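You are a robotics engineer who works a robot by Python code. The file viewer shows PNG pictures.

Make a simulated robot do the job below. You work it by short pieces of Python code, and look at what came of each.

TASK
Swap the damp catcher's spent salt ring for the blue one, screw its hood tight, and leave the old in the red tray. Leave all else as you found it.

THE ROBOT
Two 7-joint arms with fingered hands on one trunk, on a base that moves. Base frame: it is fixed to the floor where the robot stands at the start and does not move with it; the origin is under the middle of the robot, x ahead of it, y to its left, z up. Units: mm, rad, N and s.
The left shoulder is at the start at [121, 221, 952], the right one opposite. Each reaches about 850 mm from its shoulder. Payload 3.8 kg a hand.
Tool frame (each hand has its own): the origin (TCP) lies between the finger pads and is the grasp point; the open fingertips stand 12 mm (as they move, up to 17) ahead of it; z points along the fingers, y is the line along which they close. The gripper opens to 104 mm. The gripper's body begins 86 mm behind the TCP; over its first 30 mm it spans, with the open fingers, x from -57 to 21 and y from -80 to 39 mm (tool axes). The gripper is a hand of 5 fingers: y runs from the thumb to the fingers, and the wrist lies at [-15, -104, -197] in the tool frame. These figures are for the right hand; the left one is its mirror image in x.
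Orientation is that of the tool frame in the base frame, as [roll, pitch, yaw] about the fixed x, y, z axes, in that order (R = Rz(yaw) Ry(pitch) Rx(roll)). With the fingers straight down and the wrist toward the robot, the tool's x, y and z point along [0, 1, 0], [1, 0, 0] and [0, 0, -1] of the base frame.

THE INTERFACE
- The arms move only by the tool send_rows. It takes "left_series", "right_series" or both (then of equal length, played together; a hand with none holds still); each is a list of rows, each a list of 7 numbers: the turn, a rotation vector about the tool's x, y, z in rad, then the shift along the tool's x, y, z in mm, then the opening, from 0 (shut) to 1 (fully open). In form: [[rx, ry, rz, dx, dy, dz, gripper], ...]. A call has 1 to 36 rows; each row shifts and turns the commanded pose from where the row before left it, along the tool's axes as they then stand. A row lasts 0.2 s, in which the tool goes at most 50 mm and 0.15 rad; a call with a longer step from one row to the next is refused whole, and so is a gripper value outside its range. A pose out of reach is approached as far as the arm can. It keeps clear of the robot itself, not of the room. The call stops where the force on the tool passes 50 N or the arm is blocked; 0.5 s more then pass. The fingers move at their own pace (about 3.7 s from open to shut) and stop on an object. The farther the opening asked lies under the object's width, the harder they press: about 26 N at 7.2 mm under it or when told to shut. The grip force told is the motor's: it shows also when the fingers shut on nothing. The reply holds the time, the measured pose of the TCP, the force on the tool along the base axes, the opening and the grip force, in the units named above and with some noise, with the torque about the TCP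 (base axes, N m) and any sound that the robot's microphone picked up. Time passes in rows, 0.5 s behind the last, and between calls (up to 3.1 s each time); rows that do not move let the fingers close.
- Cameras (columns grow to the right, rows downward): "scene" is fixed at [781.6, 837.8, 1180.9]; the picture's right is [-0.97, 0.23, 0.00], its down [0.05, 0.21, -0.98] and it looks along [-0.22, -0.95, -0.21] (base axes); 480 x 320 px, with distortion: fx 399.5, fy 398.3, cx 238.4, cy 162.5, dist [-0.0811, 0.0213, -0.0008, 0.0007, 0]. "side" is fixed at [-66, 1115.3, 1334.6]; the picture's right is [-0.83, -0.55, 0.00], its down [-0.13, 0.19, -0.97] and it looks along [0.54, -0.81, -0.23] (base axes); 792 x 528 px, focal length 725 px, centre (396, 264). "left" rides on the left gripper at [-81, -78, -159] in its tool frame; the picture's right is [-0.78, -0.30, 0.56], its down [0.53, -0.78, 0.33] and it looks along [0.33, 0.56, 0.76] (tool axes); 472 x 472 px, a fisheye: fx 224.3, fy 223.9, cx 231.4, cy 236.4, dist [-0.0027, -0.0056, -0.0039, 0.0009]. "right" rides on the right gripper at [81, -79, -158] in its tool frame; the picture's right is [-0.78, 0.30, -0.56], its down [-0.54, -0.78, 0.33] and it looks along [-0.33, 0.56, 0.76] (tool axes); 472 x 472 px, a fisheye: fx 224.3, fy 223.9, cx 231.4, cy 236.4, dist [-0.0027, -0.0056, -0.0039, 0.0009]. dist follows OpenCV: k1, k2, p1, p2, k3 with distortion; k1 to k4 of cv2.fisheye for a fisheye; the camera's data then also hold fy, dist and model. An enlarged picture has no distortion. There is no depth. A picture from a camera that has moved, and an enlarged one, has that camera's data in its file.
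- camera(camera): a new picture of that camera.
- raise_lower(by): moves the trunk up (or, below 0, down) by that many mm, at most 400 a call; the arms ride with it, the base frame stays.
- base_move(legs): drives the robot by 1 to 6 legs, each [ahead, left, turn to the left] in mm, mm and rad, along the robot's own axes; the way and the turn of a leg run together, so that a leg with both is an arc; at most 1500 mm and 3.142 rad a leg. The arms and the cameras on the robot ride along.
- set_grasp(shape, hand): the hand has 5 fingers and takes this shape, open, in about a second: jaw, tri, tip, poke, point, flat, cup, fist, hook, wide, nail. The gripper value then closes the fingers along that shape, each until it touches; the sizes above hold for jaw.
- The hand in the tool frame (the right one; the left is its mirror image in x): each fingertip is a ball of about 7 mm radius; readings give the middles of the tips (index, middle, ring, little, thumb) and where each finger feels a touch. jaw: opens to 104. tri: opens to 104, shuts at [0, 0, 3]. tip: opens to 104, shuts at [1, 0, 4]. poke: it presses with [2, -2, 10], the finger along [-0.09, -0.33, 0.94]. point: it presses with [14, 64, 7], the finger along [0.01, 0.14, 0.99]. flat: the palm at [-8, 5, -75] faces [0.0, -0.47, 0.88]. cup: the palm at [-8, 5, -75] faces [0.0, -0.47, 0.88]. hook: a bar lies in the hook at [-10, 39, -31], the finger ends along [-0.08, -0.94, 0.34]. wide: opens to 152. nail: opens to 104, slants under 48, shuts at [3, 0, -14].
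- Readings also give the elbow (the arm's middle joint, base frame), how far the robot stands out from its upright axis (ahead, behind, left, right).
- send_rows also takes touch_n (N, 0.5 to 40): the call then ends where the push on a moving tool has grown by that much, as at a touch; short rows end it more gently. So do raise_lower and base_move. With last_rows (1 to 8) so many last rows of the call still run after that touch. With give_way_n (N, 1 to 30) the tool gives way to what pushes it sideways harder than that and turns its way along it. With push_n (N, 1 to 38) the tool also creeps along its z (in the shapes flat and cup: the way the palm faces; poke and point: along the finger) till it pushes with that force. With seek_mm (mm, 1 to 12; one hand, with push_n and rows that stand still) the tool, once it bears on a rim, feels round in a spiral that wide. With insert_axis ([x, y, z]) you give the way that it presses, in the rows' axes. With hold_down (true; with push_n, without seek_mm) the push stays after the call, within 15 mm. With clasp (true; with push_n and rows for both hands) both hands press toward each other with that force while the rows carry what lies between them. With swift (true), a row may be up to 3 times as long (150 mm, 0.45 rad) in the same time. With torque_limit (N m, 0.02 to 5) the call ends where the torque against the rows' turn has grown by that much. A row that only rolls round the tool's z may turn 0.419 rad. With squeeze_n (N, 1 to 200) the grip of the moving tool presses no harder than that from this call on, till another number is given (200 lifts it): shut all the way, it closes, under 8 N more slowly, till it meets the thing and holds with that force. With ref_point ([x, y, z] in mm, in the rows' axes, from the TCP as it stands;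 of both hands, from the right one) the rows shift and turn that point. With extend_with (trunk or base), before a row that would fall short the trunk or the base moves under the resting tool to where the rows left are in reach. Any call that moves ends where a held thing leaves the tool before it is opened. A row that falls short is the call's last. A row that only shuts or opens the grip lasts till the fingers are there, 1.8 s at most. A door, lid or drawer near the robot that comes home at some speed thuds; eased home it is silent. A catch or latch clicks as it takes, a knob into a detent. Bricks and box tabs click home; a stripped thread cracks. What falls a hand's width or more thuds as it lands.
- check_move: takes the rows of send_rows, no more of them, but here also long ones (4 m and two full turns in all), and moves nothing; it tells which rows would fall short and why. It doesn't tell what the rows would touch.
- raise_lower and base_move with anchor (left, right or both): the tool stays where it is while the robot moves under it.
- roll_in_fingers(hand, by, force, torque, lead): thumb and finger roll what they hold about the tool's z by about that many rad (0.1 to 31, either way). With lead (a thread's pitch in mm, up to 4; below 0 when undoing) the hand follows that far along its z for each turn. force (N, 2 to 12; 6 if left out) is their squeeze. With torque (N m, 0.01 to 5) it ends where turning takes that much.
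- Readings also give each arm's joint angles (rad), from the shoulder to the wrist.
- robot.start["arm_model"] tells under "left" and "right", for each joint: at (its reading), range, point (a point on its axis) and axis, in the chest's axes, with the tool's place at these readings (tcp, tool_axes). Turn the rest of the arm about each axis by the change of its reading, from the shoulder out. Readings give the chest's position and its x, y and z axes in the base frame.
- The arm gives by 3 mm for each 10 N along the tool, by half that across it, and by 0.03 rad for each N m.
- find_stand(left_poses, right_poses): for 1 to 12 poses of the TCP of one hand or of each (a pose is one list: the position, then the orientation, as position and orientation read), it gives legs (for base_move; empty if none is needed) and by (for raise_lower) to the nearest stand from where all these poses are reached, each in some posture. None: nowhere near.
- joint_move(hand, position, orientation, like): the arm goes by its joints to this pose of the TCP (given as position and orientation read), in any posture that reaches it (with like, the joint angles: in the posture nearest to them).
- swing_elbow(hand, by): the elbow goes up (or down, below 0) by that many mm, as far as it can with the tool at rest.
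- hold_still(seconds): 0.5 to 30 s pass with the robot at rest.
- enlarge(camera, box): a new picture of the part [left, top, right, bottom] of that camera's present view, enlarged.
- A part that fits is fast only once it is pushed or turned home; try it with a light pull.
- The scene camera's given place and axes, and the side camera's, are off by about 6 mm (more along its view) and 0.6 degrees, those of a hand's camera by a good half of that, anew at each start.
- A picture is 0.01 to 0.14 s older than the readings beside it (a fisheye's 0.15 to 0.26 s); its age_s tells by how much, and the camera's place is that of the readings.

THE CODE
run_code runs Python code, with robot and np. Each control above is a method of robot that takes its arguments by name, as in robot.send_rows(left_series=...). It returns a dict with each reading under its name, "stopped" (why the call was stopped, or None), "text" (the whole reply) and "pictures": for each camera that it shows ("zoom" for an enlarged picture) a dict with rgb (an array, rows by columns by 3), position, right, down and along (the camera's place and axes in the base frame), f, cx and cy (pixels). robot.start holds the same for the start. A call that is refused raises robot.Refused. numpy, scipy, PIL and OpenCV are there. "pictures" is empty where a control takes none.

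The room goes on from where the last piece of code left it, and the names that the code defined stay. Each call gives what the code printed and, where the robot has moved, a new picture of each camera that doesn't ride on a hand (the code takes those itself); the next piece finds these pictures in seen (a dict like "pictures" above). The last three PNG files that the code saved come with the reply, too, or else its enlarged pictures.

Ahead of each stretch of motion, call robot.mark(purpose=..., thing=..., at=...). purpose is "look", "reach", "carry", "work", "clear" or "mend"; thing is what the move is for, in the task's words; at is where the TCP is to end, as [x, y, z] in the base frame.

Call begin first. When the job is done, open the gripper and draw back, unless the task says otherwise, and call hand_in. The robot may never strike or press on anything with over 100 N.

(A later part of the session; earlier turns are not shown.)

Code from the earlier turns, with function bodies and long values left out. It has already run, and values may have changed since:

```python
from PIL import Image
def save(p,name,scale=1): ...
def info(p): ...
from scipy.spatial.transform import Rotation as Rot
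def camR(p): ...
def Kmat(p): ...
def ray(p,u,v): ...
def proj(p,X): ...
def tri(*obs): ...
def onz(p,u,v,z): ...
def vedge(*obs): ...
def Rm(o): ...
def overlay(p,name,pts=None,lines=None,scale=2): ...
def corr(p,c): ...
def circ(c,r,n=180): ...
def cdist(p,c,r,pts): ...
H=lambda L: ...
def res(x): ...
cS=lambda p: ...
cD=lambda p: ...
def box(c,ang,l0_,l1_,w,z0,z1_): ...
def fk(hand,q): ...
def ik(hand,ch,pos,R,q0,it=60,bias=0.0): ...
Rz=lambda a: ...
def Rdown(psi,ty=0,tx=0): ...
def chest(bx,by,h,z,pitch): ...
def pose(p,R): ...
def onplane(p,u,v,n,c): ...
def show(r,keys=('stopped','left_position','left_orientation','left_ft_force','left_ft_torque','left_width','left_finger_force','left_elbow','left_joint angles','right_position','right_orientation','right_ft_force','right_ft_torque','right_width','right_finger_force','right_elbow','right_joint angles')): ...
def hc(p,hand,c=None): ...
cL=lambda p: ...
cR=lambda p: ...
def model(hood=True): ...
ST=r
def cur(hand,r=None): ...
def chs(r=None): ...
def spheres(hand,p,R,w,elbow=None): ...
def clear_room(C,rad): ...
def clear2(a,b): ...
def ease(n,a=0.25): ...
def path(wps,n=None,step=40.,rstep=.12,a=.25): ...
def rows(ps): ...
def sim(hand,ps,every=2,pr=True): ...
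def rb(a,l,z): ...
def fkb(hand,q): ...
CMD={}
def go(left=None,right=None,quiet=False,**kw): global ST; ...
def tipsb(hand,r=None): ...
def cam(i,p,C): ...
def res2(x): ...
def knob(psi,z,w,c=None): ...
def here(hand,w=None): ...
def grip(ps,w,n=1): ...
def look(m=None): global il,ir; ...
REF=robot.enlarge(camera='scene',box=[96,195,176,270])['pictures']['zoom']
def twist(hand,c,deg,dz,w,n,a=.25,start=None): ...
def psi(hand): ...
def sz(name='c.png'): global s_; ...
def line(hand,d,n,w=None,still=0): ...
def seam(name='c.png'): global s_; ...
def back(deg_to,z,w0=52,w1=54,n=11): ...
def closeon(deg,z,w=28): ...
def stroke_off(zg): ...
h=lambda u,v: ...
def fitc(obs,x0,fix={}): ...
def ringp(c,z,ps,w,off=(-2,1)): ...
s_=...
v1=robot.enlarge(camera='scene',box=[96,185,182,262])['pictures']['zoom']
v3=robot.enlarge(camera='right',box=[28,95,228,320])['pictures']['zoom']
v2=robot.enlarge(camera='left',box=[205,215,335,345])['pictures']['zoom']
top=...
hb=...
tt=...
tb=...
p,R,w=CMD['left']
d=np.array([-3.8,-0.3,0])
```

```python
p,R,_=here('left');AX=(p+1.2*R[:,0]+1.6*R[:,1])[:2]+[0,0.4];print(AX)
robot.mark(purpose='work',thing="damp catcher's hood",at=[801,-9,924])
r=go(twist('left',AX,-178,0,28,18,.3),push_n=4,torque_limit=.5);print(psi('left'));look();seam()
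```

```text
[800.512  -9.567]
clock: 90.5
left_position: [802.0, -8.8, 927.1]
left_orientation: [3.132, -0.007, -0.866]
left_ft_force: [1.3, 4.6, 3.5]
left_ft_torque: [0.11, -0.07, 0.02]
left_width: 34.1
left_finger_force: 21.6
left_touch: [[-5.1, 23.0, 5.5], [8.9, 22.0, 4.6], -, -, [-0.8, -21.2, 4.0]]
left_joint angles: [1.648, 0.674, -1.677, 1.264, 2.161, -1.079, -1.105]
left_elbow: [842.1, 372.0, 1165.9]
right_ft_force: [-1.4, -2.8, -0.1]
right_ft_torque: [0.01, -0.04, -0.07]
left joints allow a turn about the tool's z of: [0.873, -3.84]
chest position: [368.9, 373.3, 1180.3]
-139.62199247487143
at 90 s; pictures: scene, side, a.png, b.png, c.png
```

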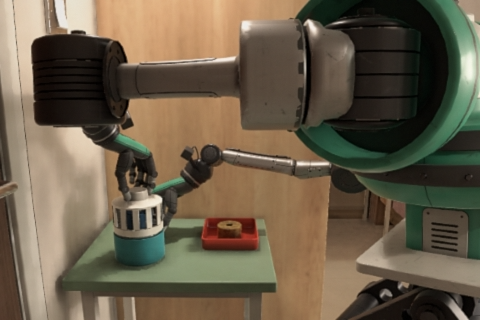

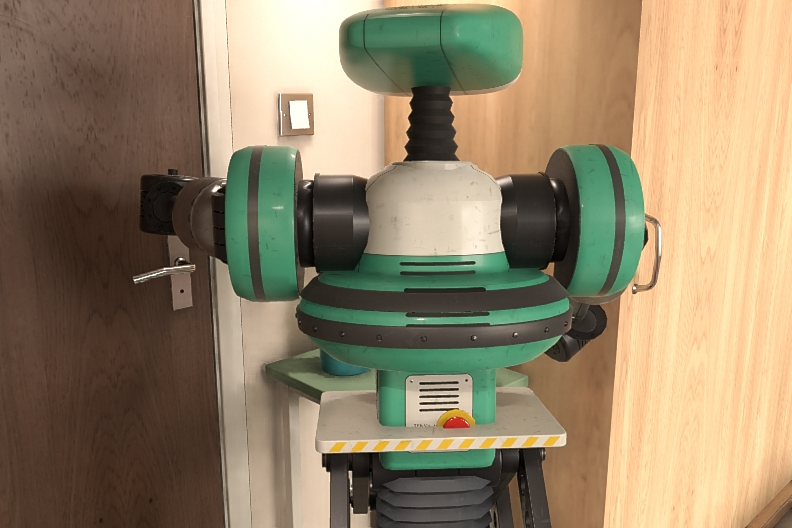

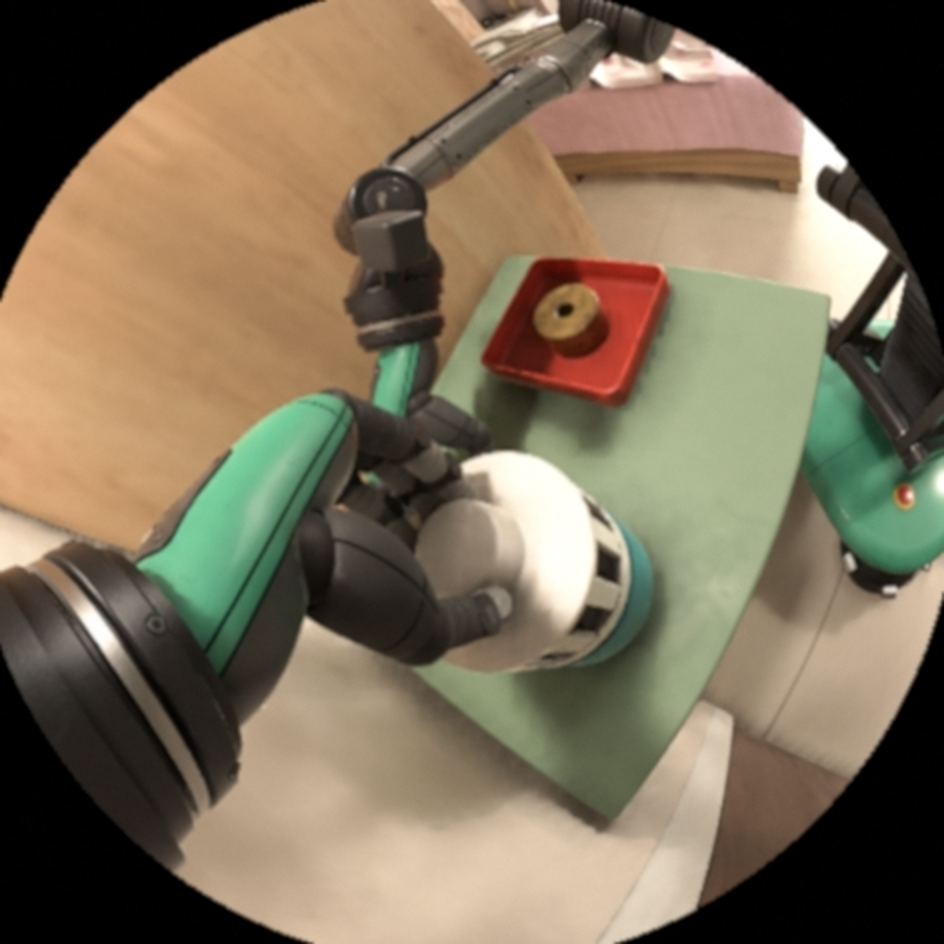

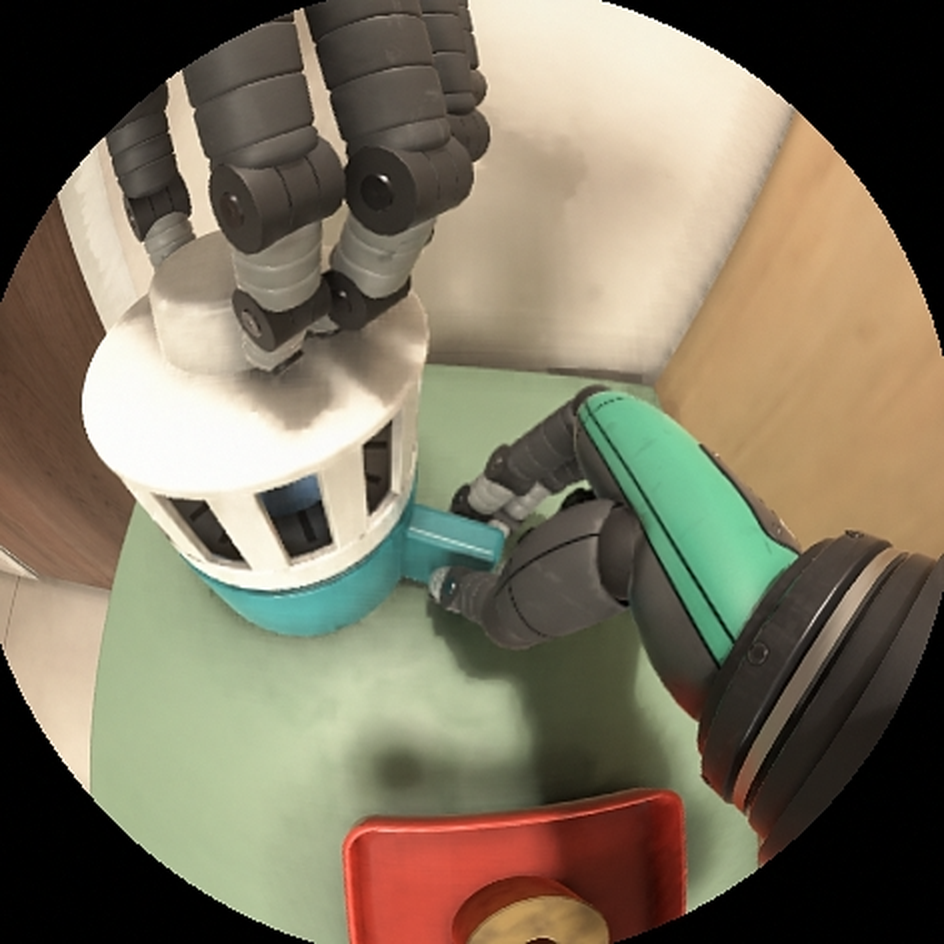

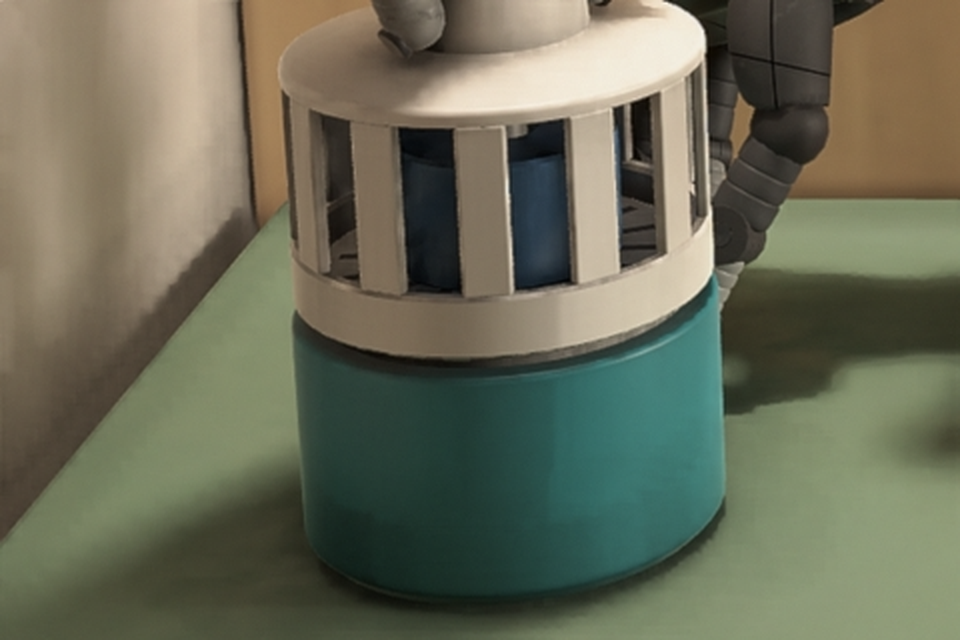

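```python
AX=np.array([802.0,-9.6])
def regrip(to,zg,n=14):
    p,R,_=here('left');d=to-psi('left');Rt=Rdown(to);tgt=np.r_[AX,zg]-1.2*Rt[:,0]-1.5*Rt[:,1]
    ps=[(p,R,28),(p,R,56)]+[(p+(tgt-p)*s,Rz(d*s)@R,56) for s in ease(n,.3)]
    return grip(ps,28,1)
ps=regrip(58,926.5,14)
sr=spheres('right',*cur('right'),13,np.array(ST['right_elbow']));sl=sim('left',ps,4);cl=[clear2(s,sr) for s in sl];print(cl)
c=robot.check_move(left_series=rows(ps));print(c['text'][:160])
if 'fall short' not in c['text'] and min(cl)>10:
    r=go(ps,quiet=True);print(r['stopped'],r['left_position'],ps[-1][0],r['left_finger_force'],r['left_touch'],r['left_ft_force'],psi('left'))
    if not r['stopped']:
        p,R,_=here('left');c_=(p+1.2*R[:,0]+1.5*R[:,1])[:2]
        r=go(twist('left',(c_+AX)/2,-140-psi('left'),0,28,18,.3),push_n=4,torque_limit=.5);print(psi('left'));look();seam()
```

```text
l 0 [802.  -9. 927.] [ 1.62  0.67 -1.63  1.26  2.12 -1.1  -1.09] 0.0 [ 844.  374. 1159.] {'wall': 37, 'ward': 198, 'table': 101}
l 4 [802.  -9. 927.] [ 1.55  0.79 -1.54  1.49  1.81 -0.92 -0.55] 0.0 [ 853.  407. 1148.] {'wall': 63, 'ward': 195, 'table': 101}
l 8 [802. -10. 927.] [ 1.58  0.68 -1.6   1.77  0.83 -1.36  1.4 ] 0.0 [ 845.  377. 1150.] {'wall': 80, 'ward': 192, 'table': 101}
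l 12 [802. -11. 927.] [ 1.6   0.2  -1.61  1.11  1.1  -2.    2.4 ] 0.0 [ 767.  259. 1151.] {'wall': 110, 'ward': 104, 'table': 101}
l 16 [802. -12. 926.] [ 1.67  0.05 -1.77  0.79  1.41 -2.01  2.62] 0.0 [ 734.  232. 1168.] {'wall': 74, 'ward': 113, 'table': 101}
[51, 49, 50, 52, 55, 61, 66, 62, 47, 37, 25, 18, 19, 23, 28, 29, 29]
every row is in reach
left fingertips at the last pose, as now bent (base frame): [[821.0, 8.0, 922.0], [806.0, 17.0, 922.0], [789.0, 21.0, 926.0], [777.0, 31.0
None [801.6, -11.3, 928.3] [802.223 -11.508 926.5  ] 25.8 [[-6.7, 24.1, 4.6], [8.0, 24.3, 6.7], None, None, [-0.5, -21.1, 5.4]] [1.2, 0.5, 5.7] 58.100608377003525
clock: 100.4
left_position: [802.4, -6.8, 925.7]
left_orientation: [3.116, -0.012, -0.873]
left_ft_force: [-0.8, 1.9, 4.3]
left_ft_torque: [0.1, -0.11, 0.03]
left_width: 34.1
left_finger_force: 21.9
left_touch: [[-4.9, 22.6, 4.8], [8.0, 22.0, 4.0], -, -, [0.1, -23.3, 4.9]]
left_joint angles: [1.574, 0.686, -1.569, 1.269, 2.093, -1.108, -1.1]
left_elbow: [844.2, 377.9, 1148.9]
right_ft_force: [1.4, -1.2, -0.6]
right_ft_torque: [0.01, -0.04, -0.01]
left joints allow a turn about the tool's z of: [0.873, -3.84]
chest position: [368.8, 373.3, 1180.0]
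-140.03681514716806
at 100 s; pictures: scene, side, a.png, b.png, c.png
```

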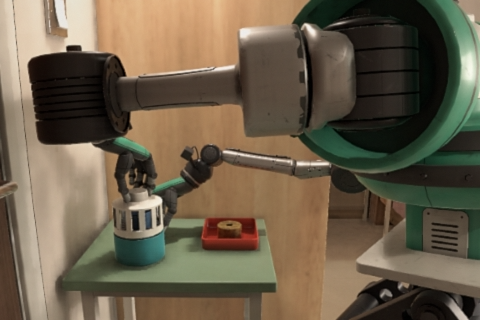

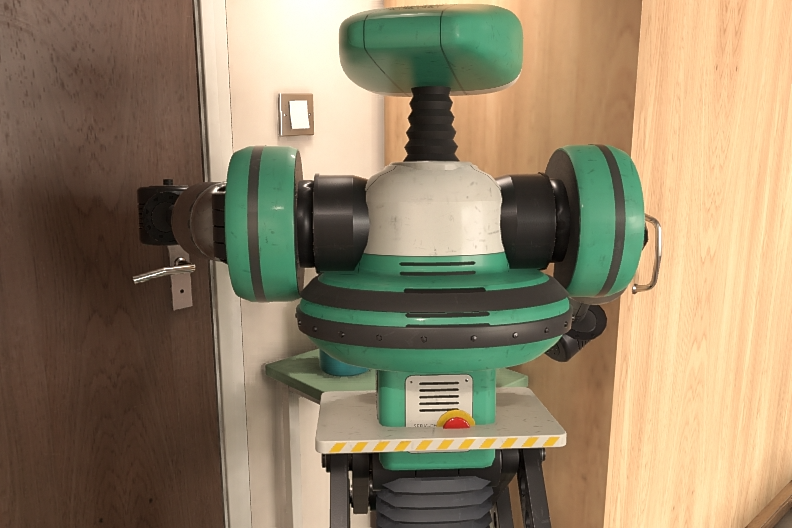

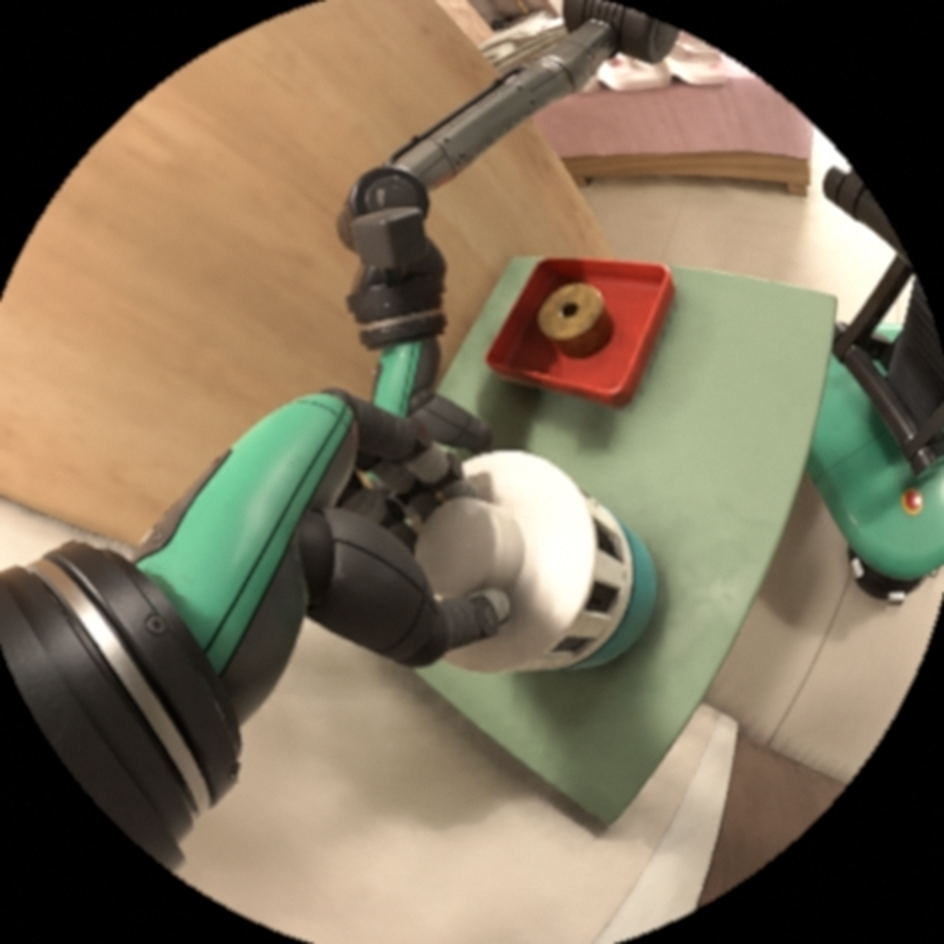

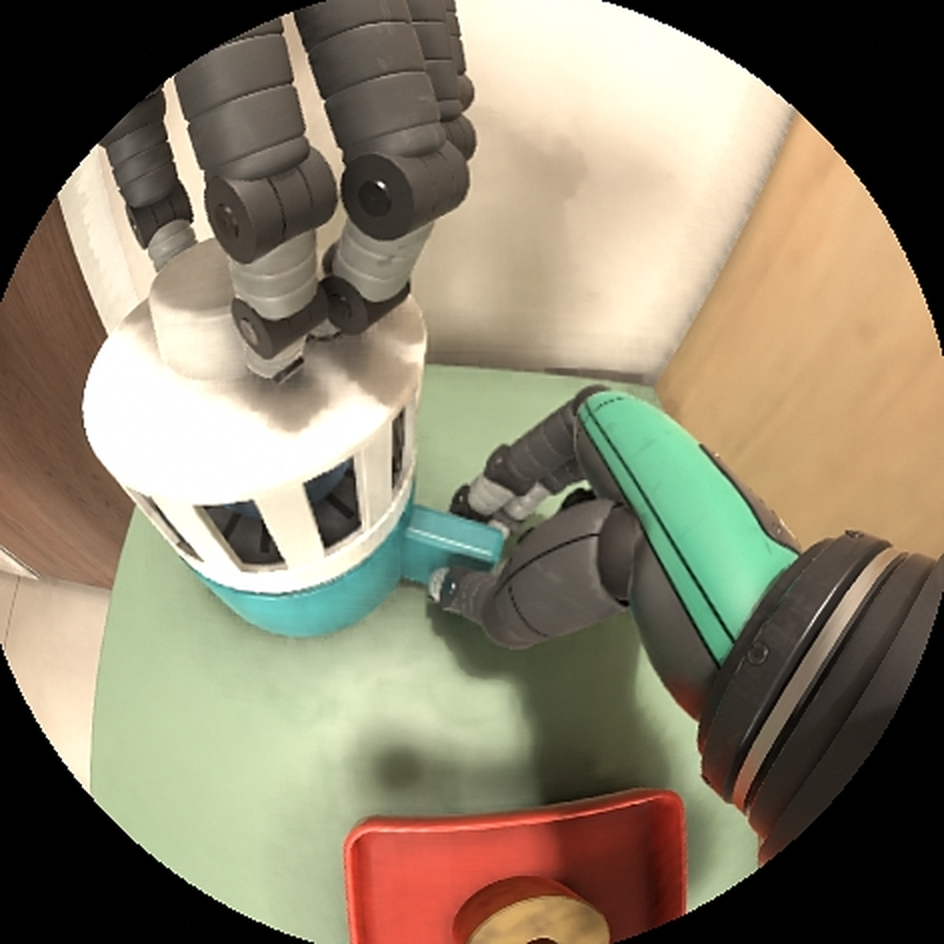

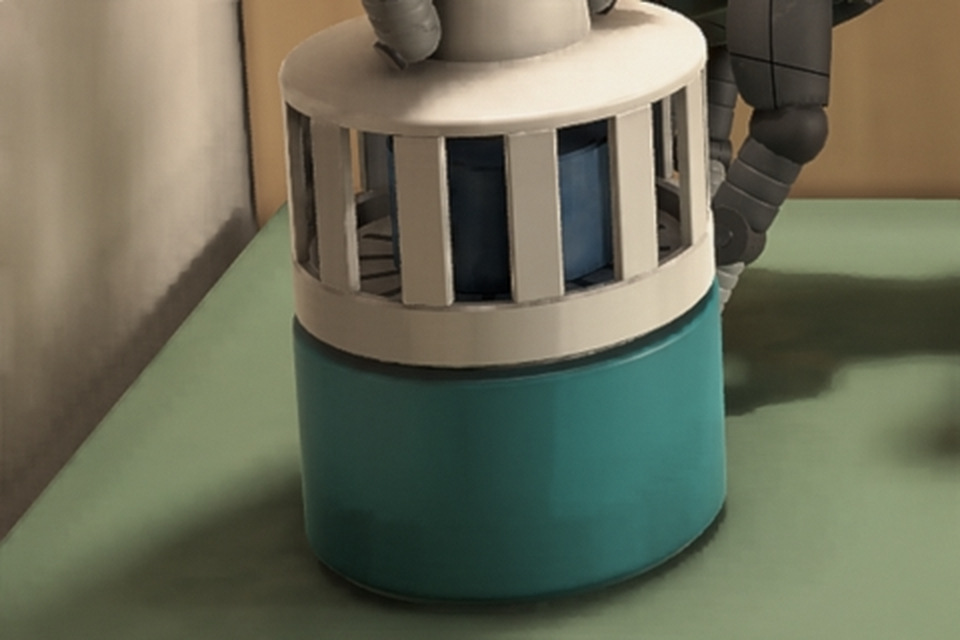

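```python
AX=np.array([801.8,-9.0])
def regrip(to,zg,n=14):
    p,R,_=here('left');a0=psi('left');d=to-a0;Rt=Rdown(to);tgt=np.r_[AX,zg]-1.2*Rt[:,0]-1.5*Rt[:,1];e=Rot.from_matrix(R.T@Rdown(a0)).as_rotvec()*.5
    ps=[(p,R,28),(p,R,56)]+[(np.r_[(p+(tgt-p)*s)[:2],zg],Rz(d*s)@R@Rot.from_rotvec(e*s).as_matrix(),56) for s in ease(n,.3)]
    return grip(ps,28,1)
ps=regrip(60,927.3,15);c=robot.check_move(left_series=rows(ps));print(c['text'][:60])
if 'fall short' not in c['text']:
    r=go(ps,quiet=True);print(r['stopped'],r['left_position'],r['left_orientation'],r['left_finger_force'],r['left_touch'],r['left_ft_force'],psi('left'))
    HP1=robot.enlarge(camera='left',box=[205,215,335,345])['pictures']['zoom']
    if not r['stopped']:
        p,R,_=here('left');c_=((p+1.2*R[:,0]+1.5*R[:,1])[:2]+AX)/2;c3=np.r_[c_,p[2]]
        ang=np.cumsum([3,7,11,14,14,14,14,14,14,13,11,9,7,6,5,4,4]+[3]*12)
        ps=[(p,R,28)]+[(c3+Rz(-a)@(p-c3),Rz(-a)@R,28) for a in ang];print(ang[-1])
        r=go(ps,push_n=4,torque_limit=.6);print(psi('left'));look();seam()
```

```text
every row is in reach
left fingertips at the last pose, as n
None [801.9, -12.8, 924.4] [3.123, -0.016, 2.616] 18.4 [[-5.1, 23.7, 5.3], [8.7, 23.1, 4.9], None, None, [-0.1, -20.0, 4.1]] [-0.2, -0.7, 1.0] 59.86871348045225
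200
clock: 112.3
left_position: [804.2, -7.4, 923.2]
left_orientation: [3.122, -0.024, -0.877]
left_ft_force: [-1.2, 2.2, 3.4]
left_ft_torque: [0.03, 0.03, 0.02]
left_width: 34.7
left_finger_force: 23.8
left_touch: [[-4.6, 23.1, 5.3], [9.8, 22.6, 5.6], -, -, [0.3, -19.5, 3.8]]
left_joint angles: [1.553, 0.696, -1.539, 1.286, 2.061, -1.112, -1.096]
left_elbow: [845.7, 380.9, 1146.7]
right_ft_force: [1.1, 0.2, -0.4]
right_ft_torque: [0.0, -0.06, -0.05]
left joints allow a turn about the tool's z of: [1.047, -4.014]
chest position: [368.8, 373.2, 1179.8]
-140.2753413248938
at 112 s; pictures: scene, side, a.png, b.png, c.png
```

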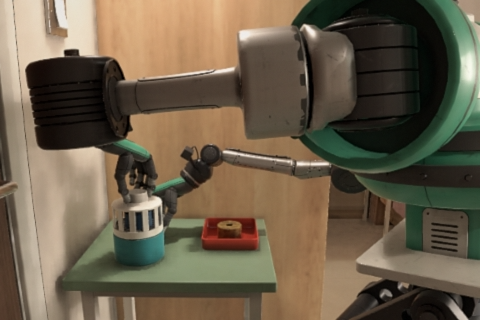

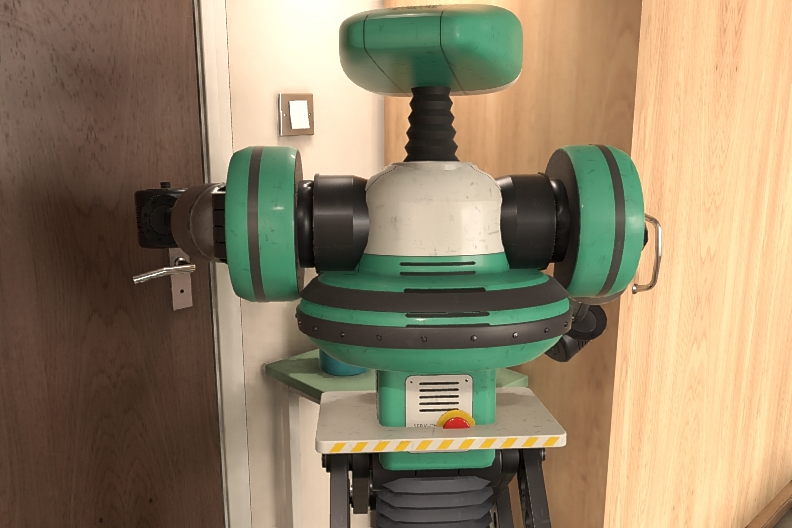

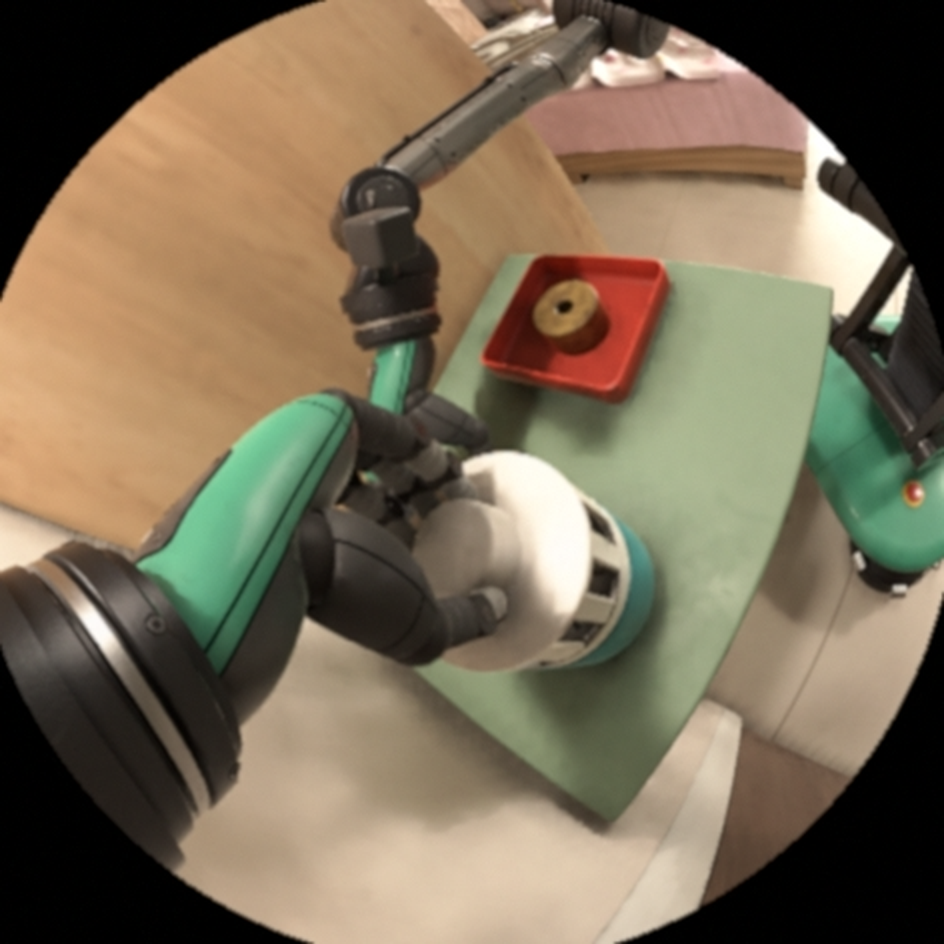

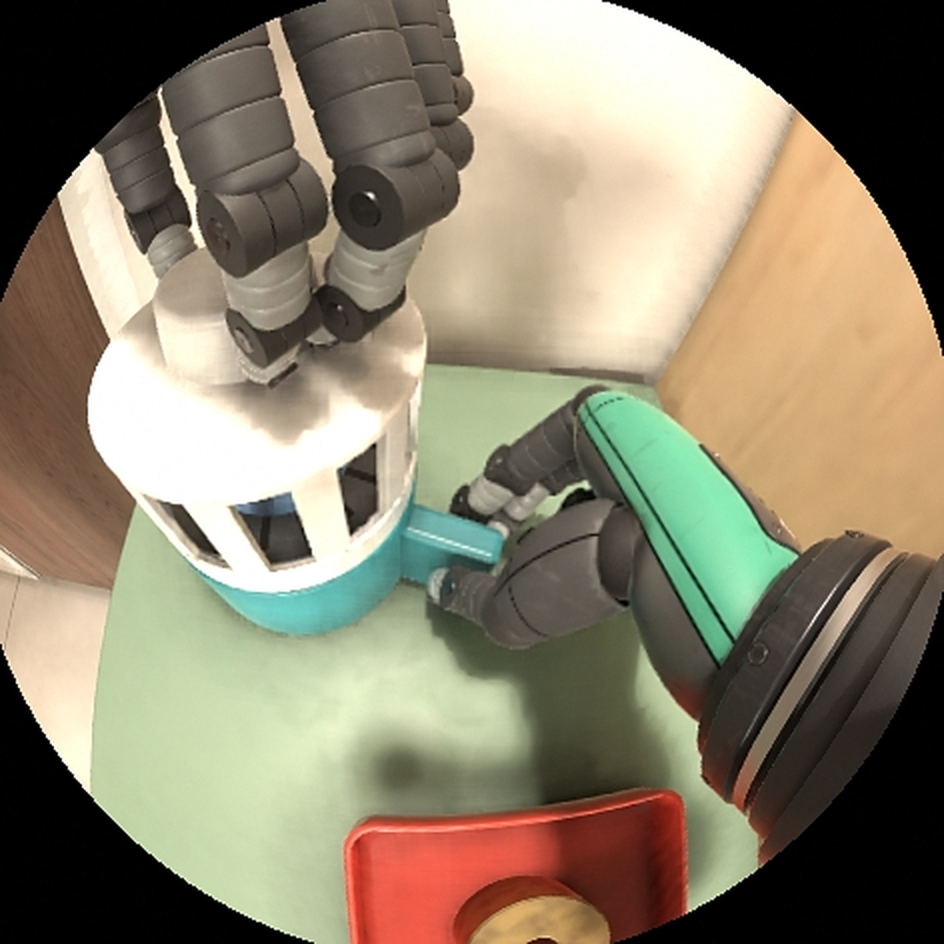

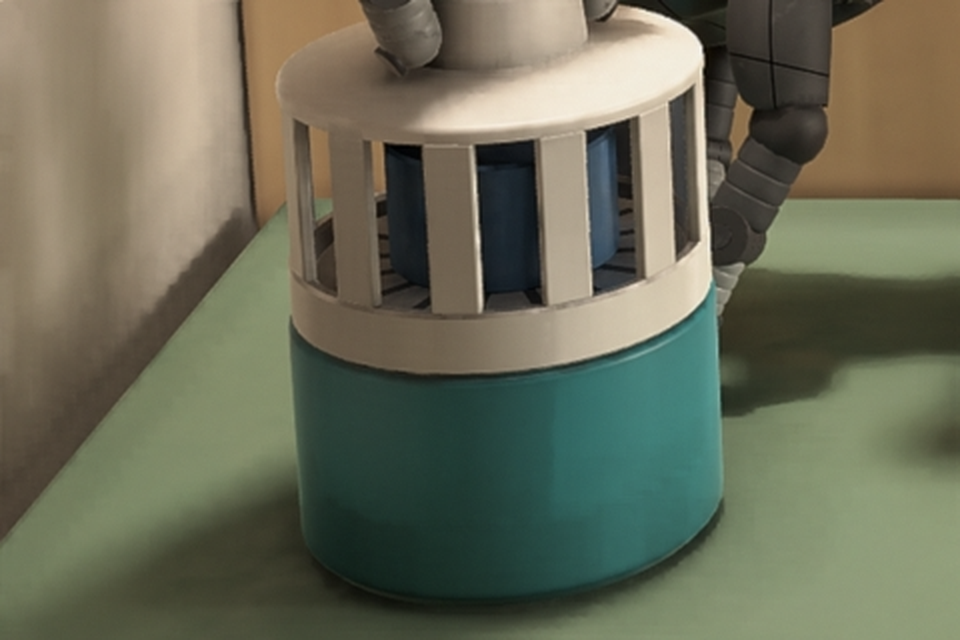

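```python
HP2=robot.enlarge(camera='left',box=[205,215,335,345])['pictures']['zoom']
Image.fromarray(np.hstack([HP1['rgb'],HP2['rgb']])).resize((1416,708),Image.LANCZOS).save('a.png')
def cmpseam():
    Image.fromarray(np.vstack([REF['rgb'][140:205,125:365],s_['rgb'][144:209,134:374]])).resize((1440,780),Image.BICUBIC).save('b.png')
cmpseam()
```

```text
at 112 s; pictures: a.png, b.png
```

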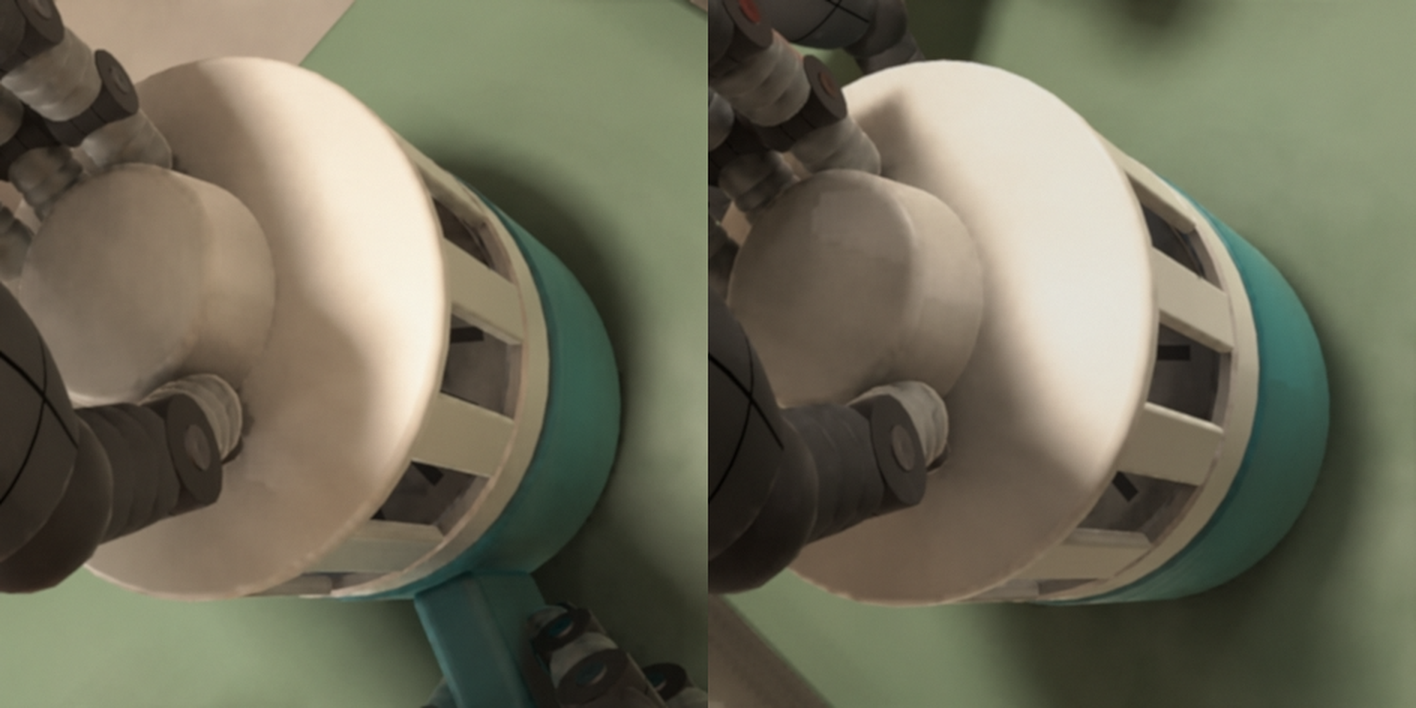

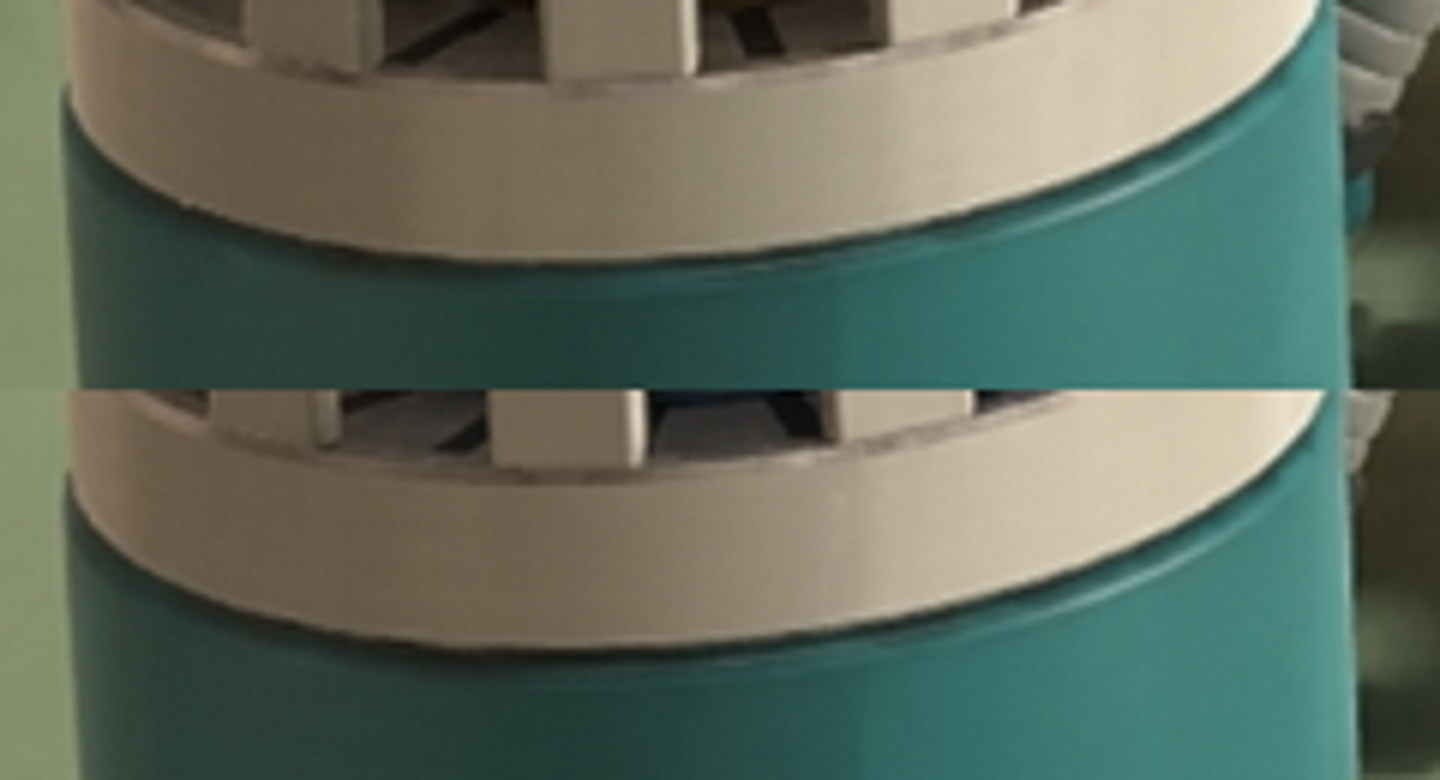

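```python
AX=np.array([802.3,-9.0])
p,R,_=here('left');a0=psi('left');to=-45;d=to-a0;Rt=Rdown(to);zg=924.0;tgt=np.r_[AX,zg]-1.2*Rt[:,0]-1.5*Rt[:,1];e=Rot.from_matrix(R.T@Rdown(a0)).as_rotvec()*.85
ps=grip([(p,R,28),(p,R,56)]+[(p+(tgt-p)*s,Rz(d*s)@R@Rot.from_rotvec(e*s).as_matrix(),56) for s in ease(8,.3)],27,2)
r=go(ps,quiet=True);print(r['stopped'],r['left_position'],r['left_orientation'],r['left_finger_force'],r['left_touch'],r['left_ft_force'],psi('left'))
HP1=robot.enlarge(camera='left',box=[205,215,335,345])['pictures']['zoom']
if not r['stopped']:
    p,R,_=here('left');c_=((p+1.2*R[:,0]+1.5*R[:,1])[:2]+AX)/2;c3=np.r_[c_,p[2]]
    ps=[(p,R,27)]+[(c3+Rz(-a)@(p-c3),Rz(-a)@R,27) for a in np.arange(1,25)*3.5]
    r=go(ps,push_n=4,torque_limit=.55);print(psi('left'));seam();cmpseam()
    HP2=robot.enlarge(camera='left',box=[205,215,335,345])['pictures']['zoom']
    Image.fromarray(np.hstack([HP1['rgb'],HP2['rgb']])).resize((1416,708),Image.LANCZOS).save('a.png')
```

```text
None [797.8, -7.3, 923.7] [3.14, -0.002, 0.787] 26.2 [[-5.0, 23.8, 5.5], [8.5, 24.2, 7.0], None, None, [0.3, -19.3, 3.1]] [-1.3, 0.7, 2.4] -44.9084040278947
clock: 120.5
left_position: [802.9, -7.3, 922.2]
left_orientation: [3.133, -0.003, 0.065]
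left_ft_force: [1.3, -2.6, 1.6]
left_ft_torque: [-0.09, -0.03, 0.43]
left_width: 34.9
left_finger_force: 26.1
left_touch: [[-4.5, 25.0, 5.8], [9.6, 24.2, 5.0], -, -, [-2.4, -19.6, 3.4]]
left_joint angles: [1.693, 0.843, -1.752, 1.723, 1.293, -0.785, 0.424]
left_elbow: [855.6, 419.8, 1174.6]
right_ft_force: [-3.7, 2.8, 0.4]
right_ft_torque: [-0.01, -0.02, -0.02]
left joints allow a turn about the tool's z of: [1.92, -2.967]
chest position: [367.9, 372.4, 1180.9]
stopped in row 13 (left hand): the torque grew by the amount asked; the commanded pose is now the measured one
-86.27725133414144
at 121 s; pictures: scene, side, c.png, b.png, a.png
```

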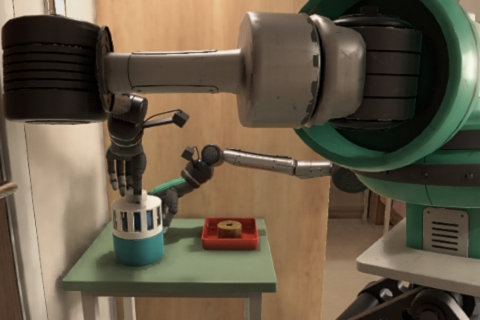

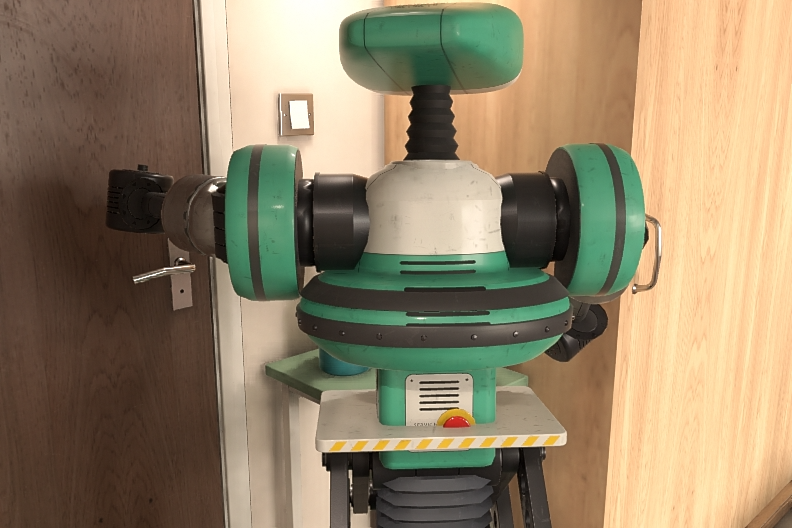

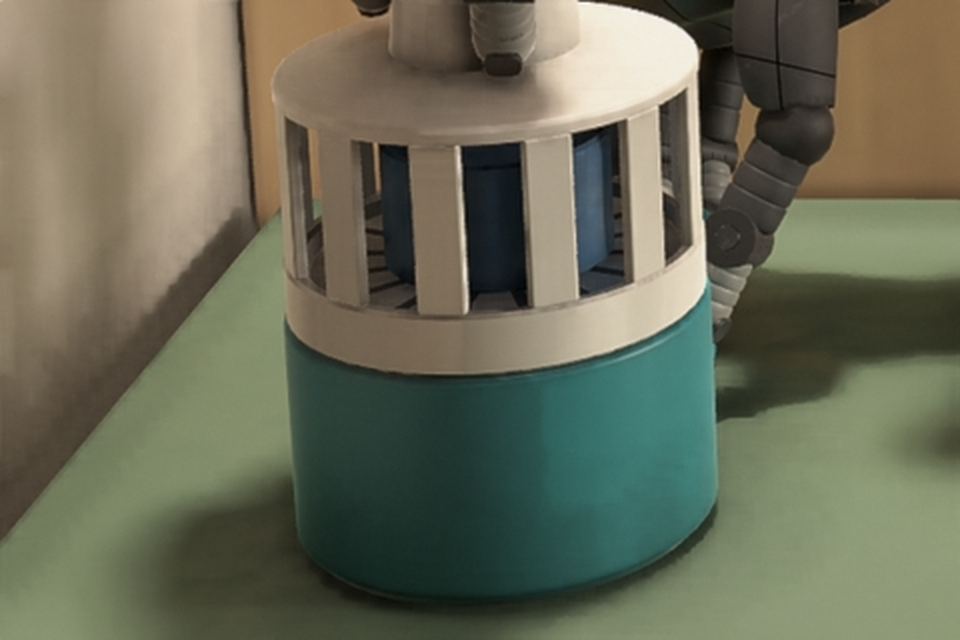

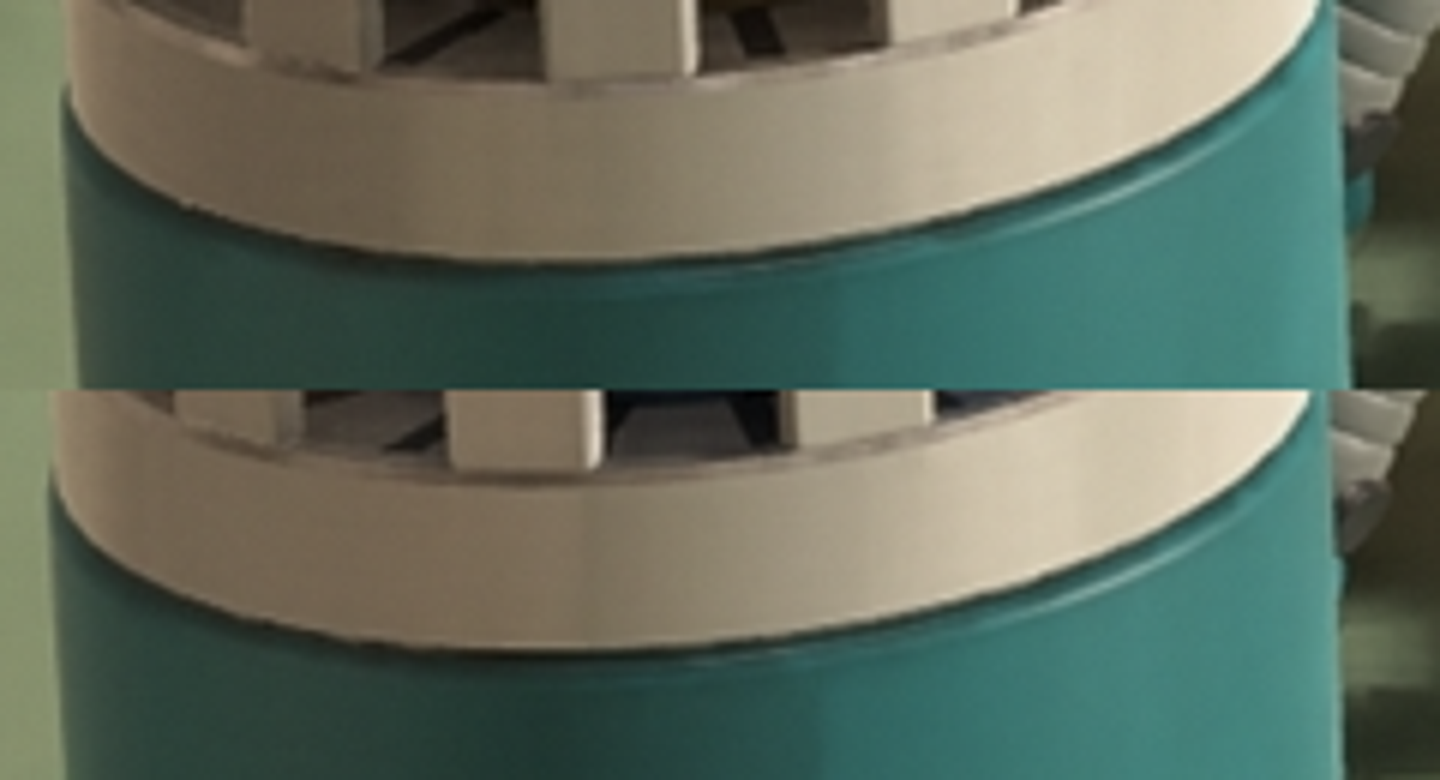

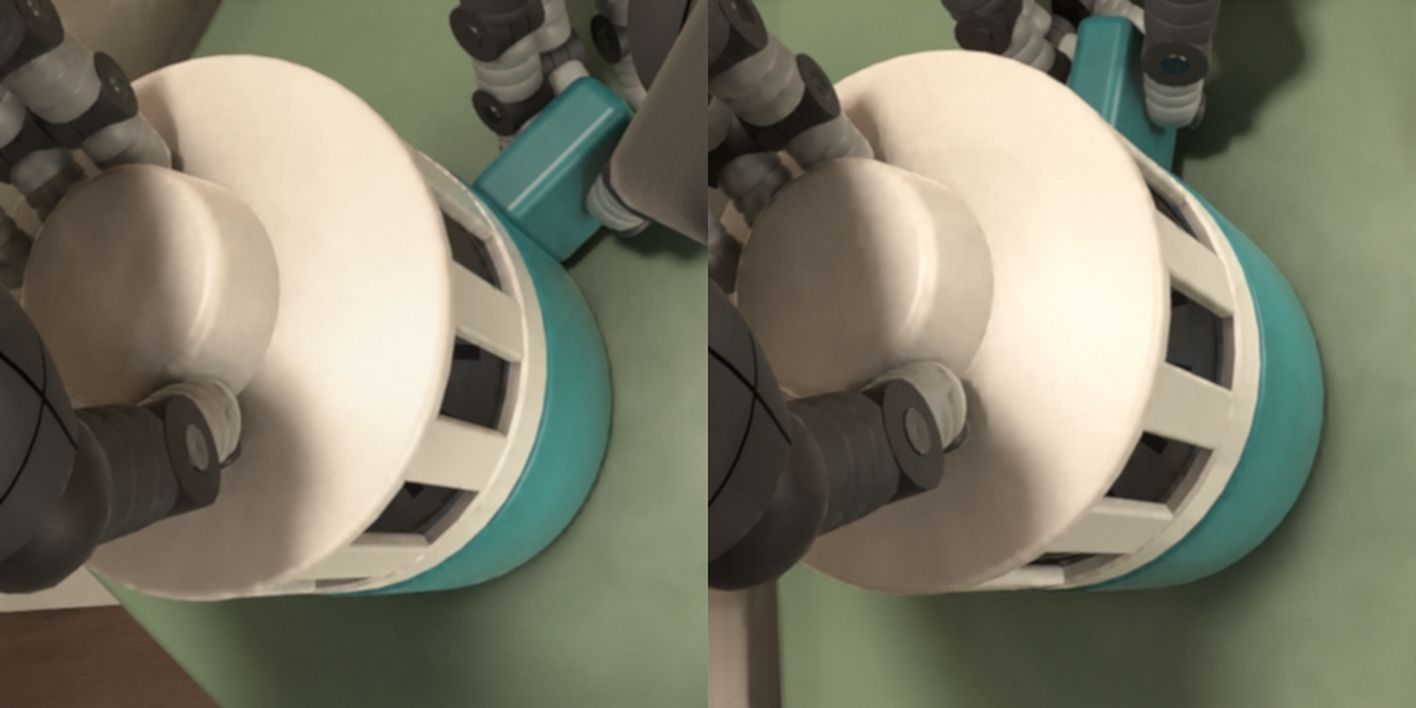

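```python
N1=robot.enlarge(camera='right',box=[100,200,260,330])['pictures']['zoom'];S1=s_
p,R,_=here('left');c3=np.r_[803.3,-9.2,p[2]]
r=go([(p,R,27)]+[(c3+Rz(-a)@(p-c3),Rz(-a)@R,27) for a in np.arange(1,9)*1.6],torque_limit=.33);print(psi('left'))
N2=robot.enlarge(camera='right',box=[100,200,260,330])['pictures']['zoom'];seam()
Image.fromarray(np.hstack([N1['rgb'],N2['rgb']])).resize((1888,944),Image.LANCZOS).save('a.png')
Image.fromarray(np.vstack([S1['rgb'][100:200,130:370],s_['rgb'][100:200,130:370]])).resize((1200,1000),Image.BICUBIC).save('b.png')
```

```text
clock: 122.2
left_position: [807.2, -8.5, 923.7]
left_orientation: [3.124, -0.005, -0.006]
left_ft_force: [2.1, -4.0, -0.7]
left_ft_torque: [-0.04, 0.0, 0.67]
left_width: 34.9
left_finger_force: 25.8
left_touch: [[-4.1, 25.2, 5.0], [9.8, 24.4, 4.8], -, -, [0.3, -19.2, 2.8]]
left_joint angles: [1.681, 0.848, -1.735, 1.696, 1.367, -0.763, 0.29]
left_elbow: [856.3, 422.9, 1168.3]
right_ft_force: [-4.1, 3.0, 1.0]
right_ft_torque: [0.03, 0.0, -0.18]
left joints allow a turn about the tool's z of: [1.745, -2.967]
chest position: [368.1, 372.2, 1180.9]
stopped in row 4 (left hand): the torque grew by the amount asked; the commanded pose is now the measured one
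-90.34881510008832
at 122 s; pictures: scene, side, c.png, a.png, b.png
```

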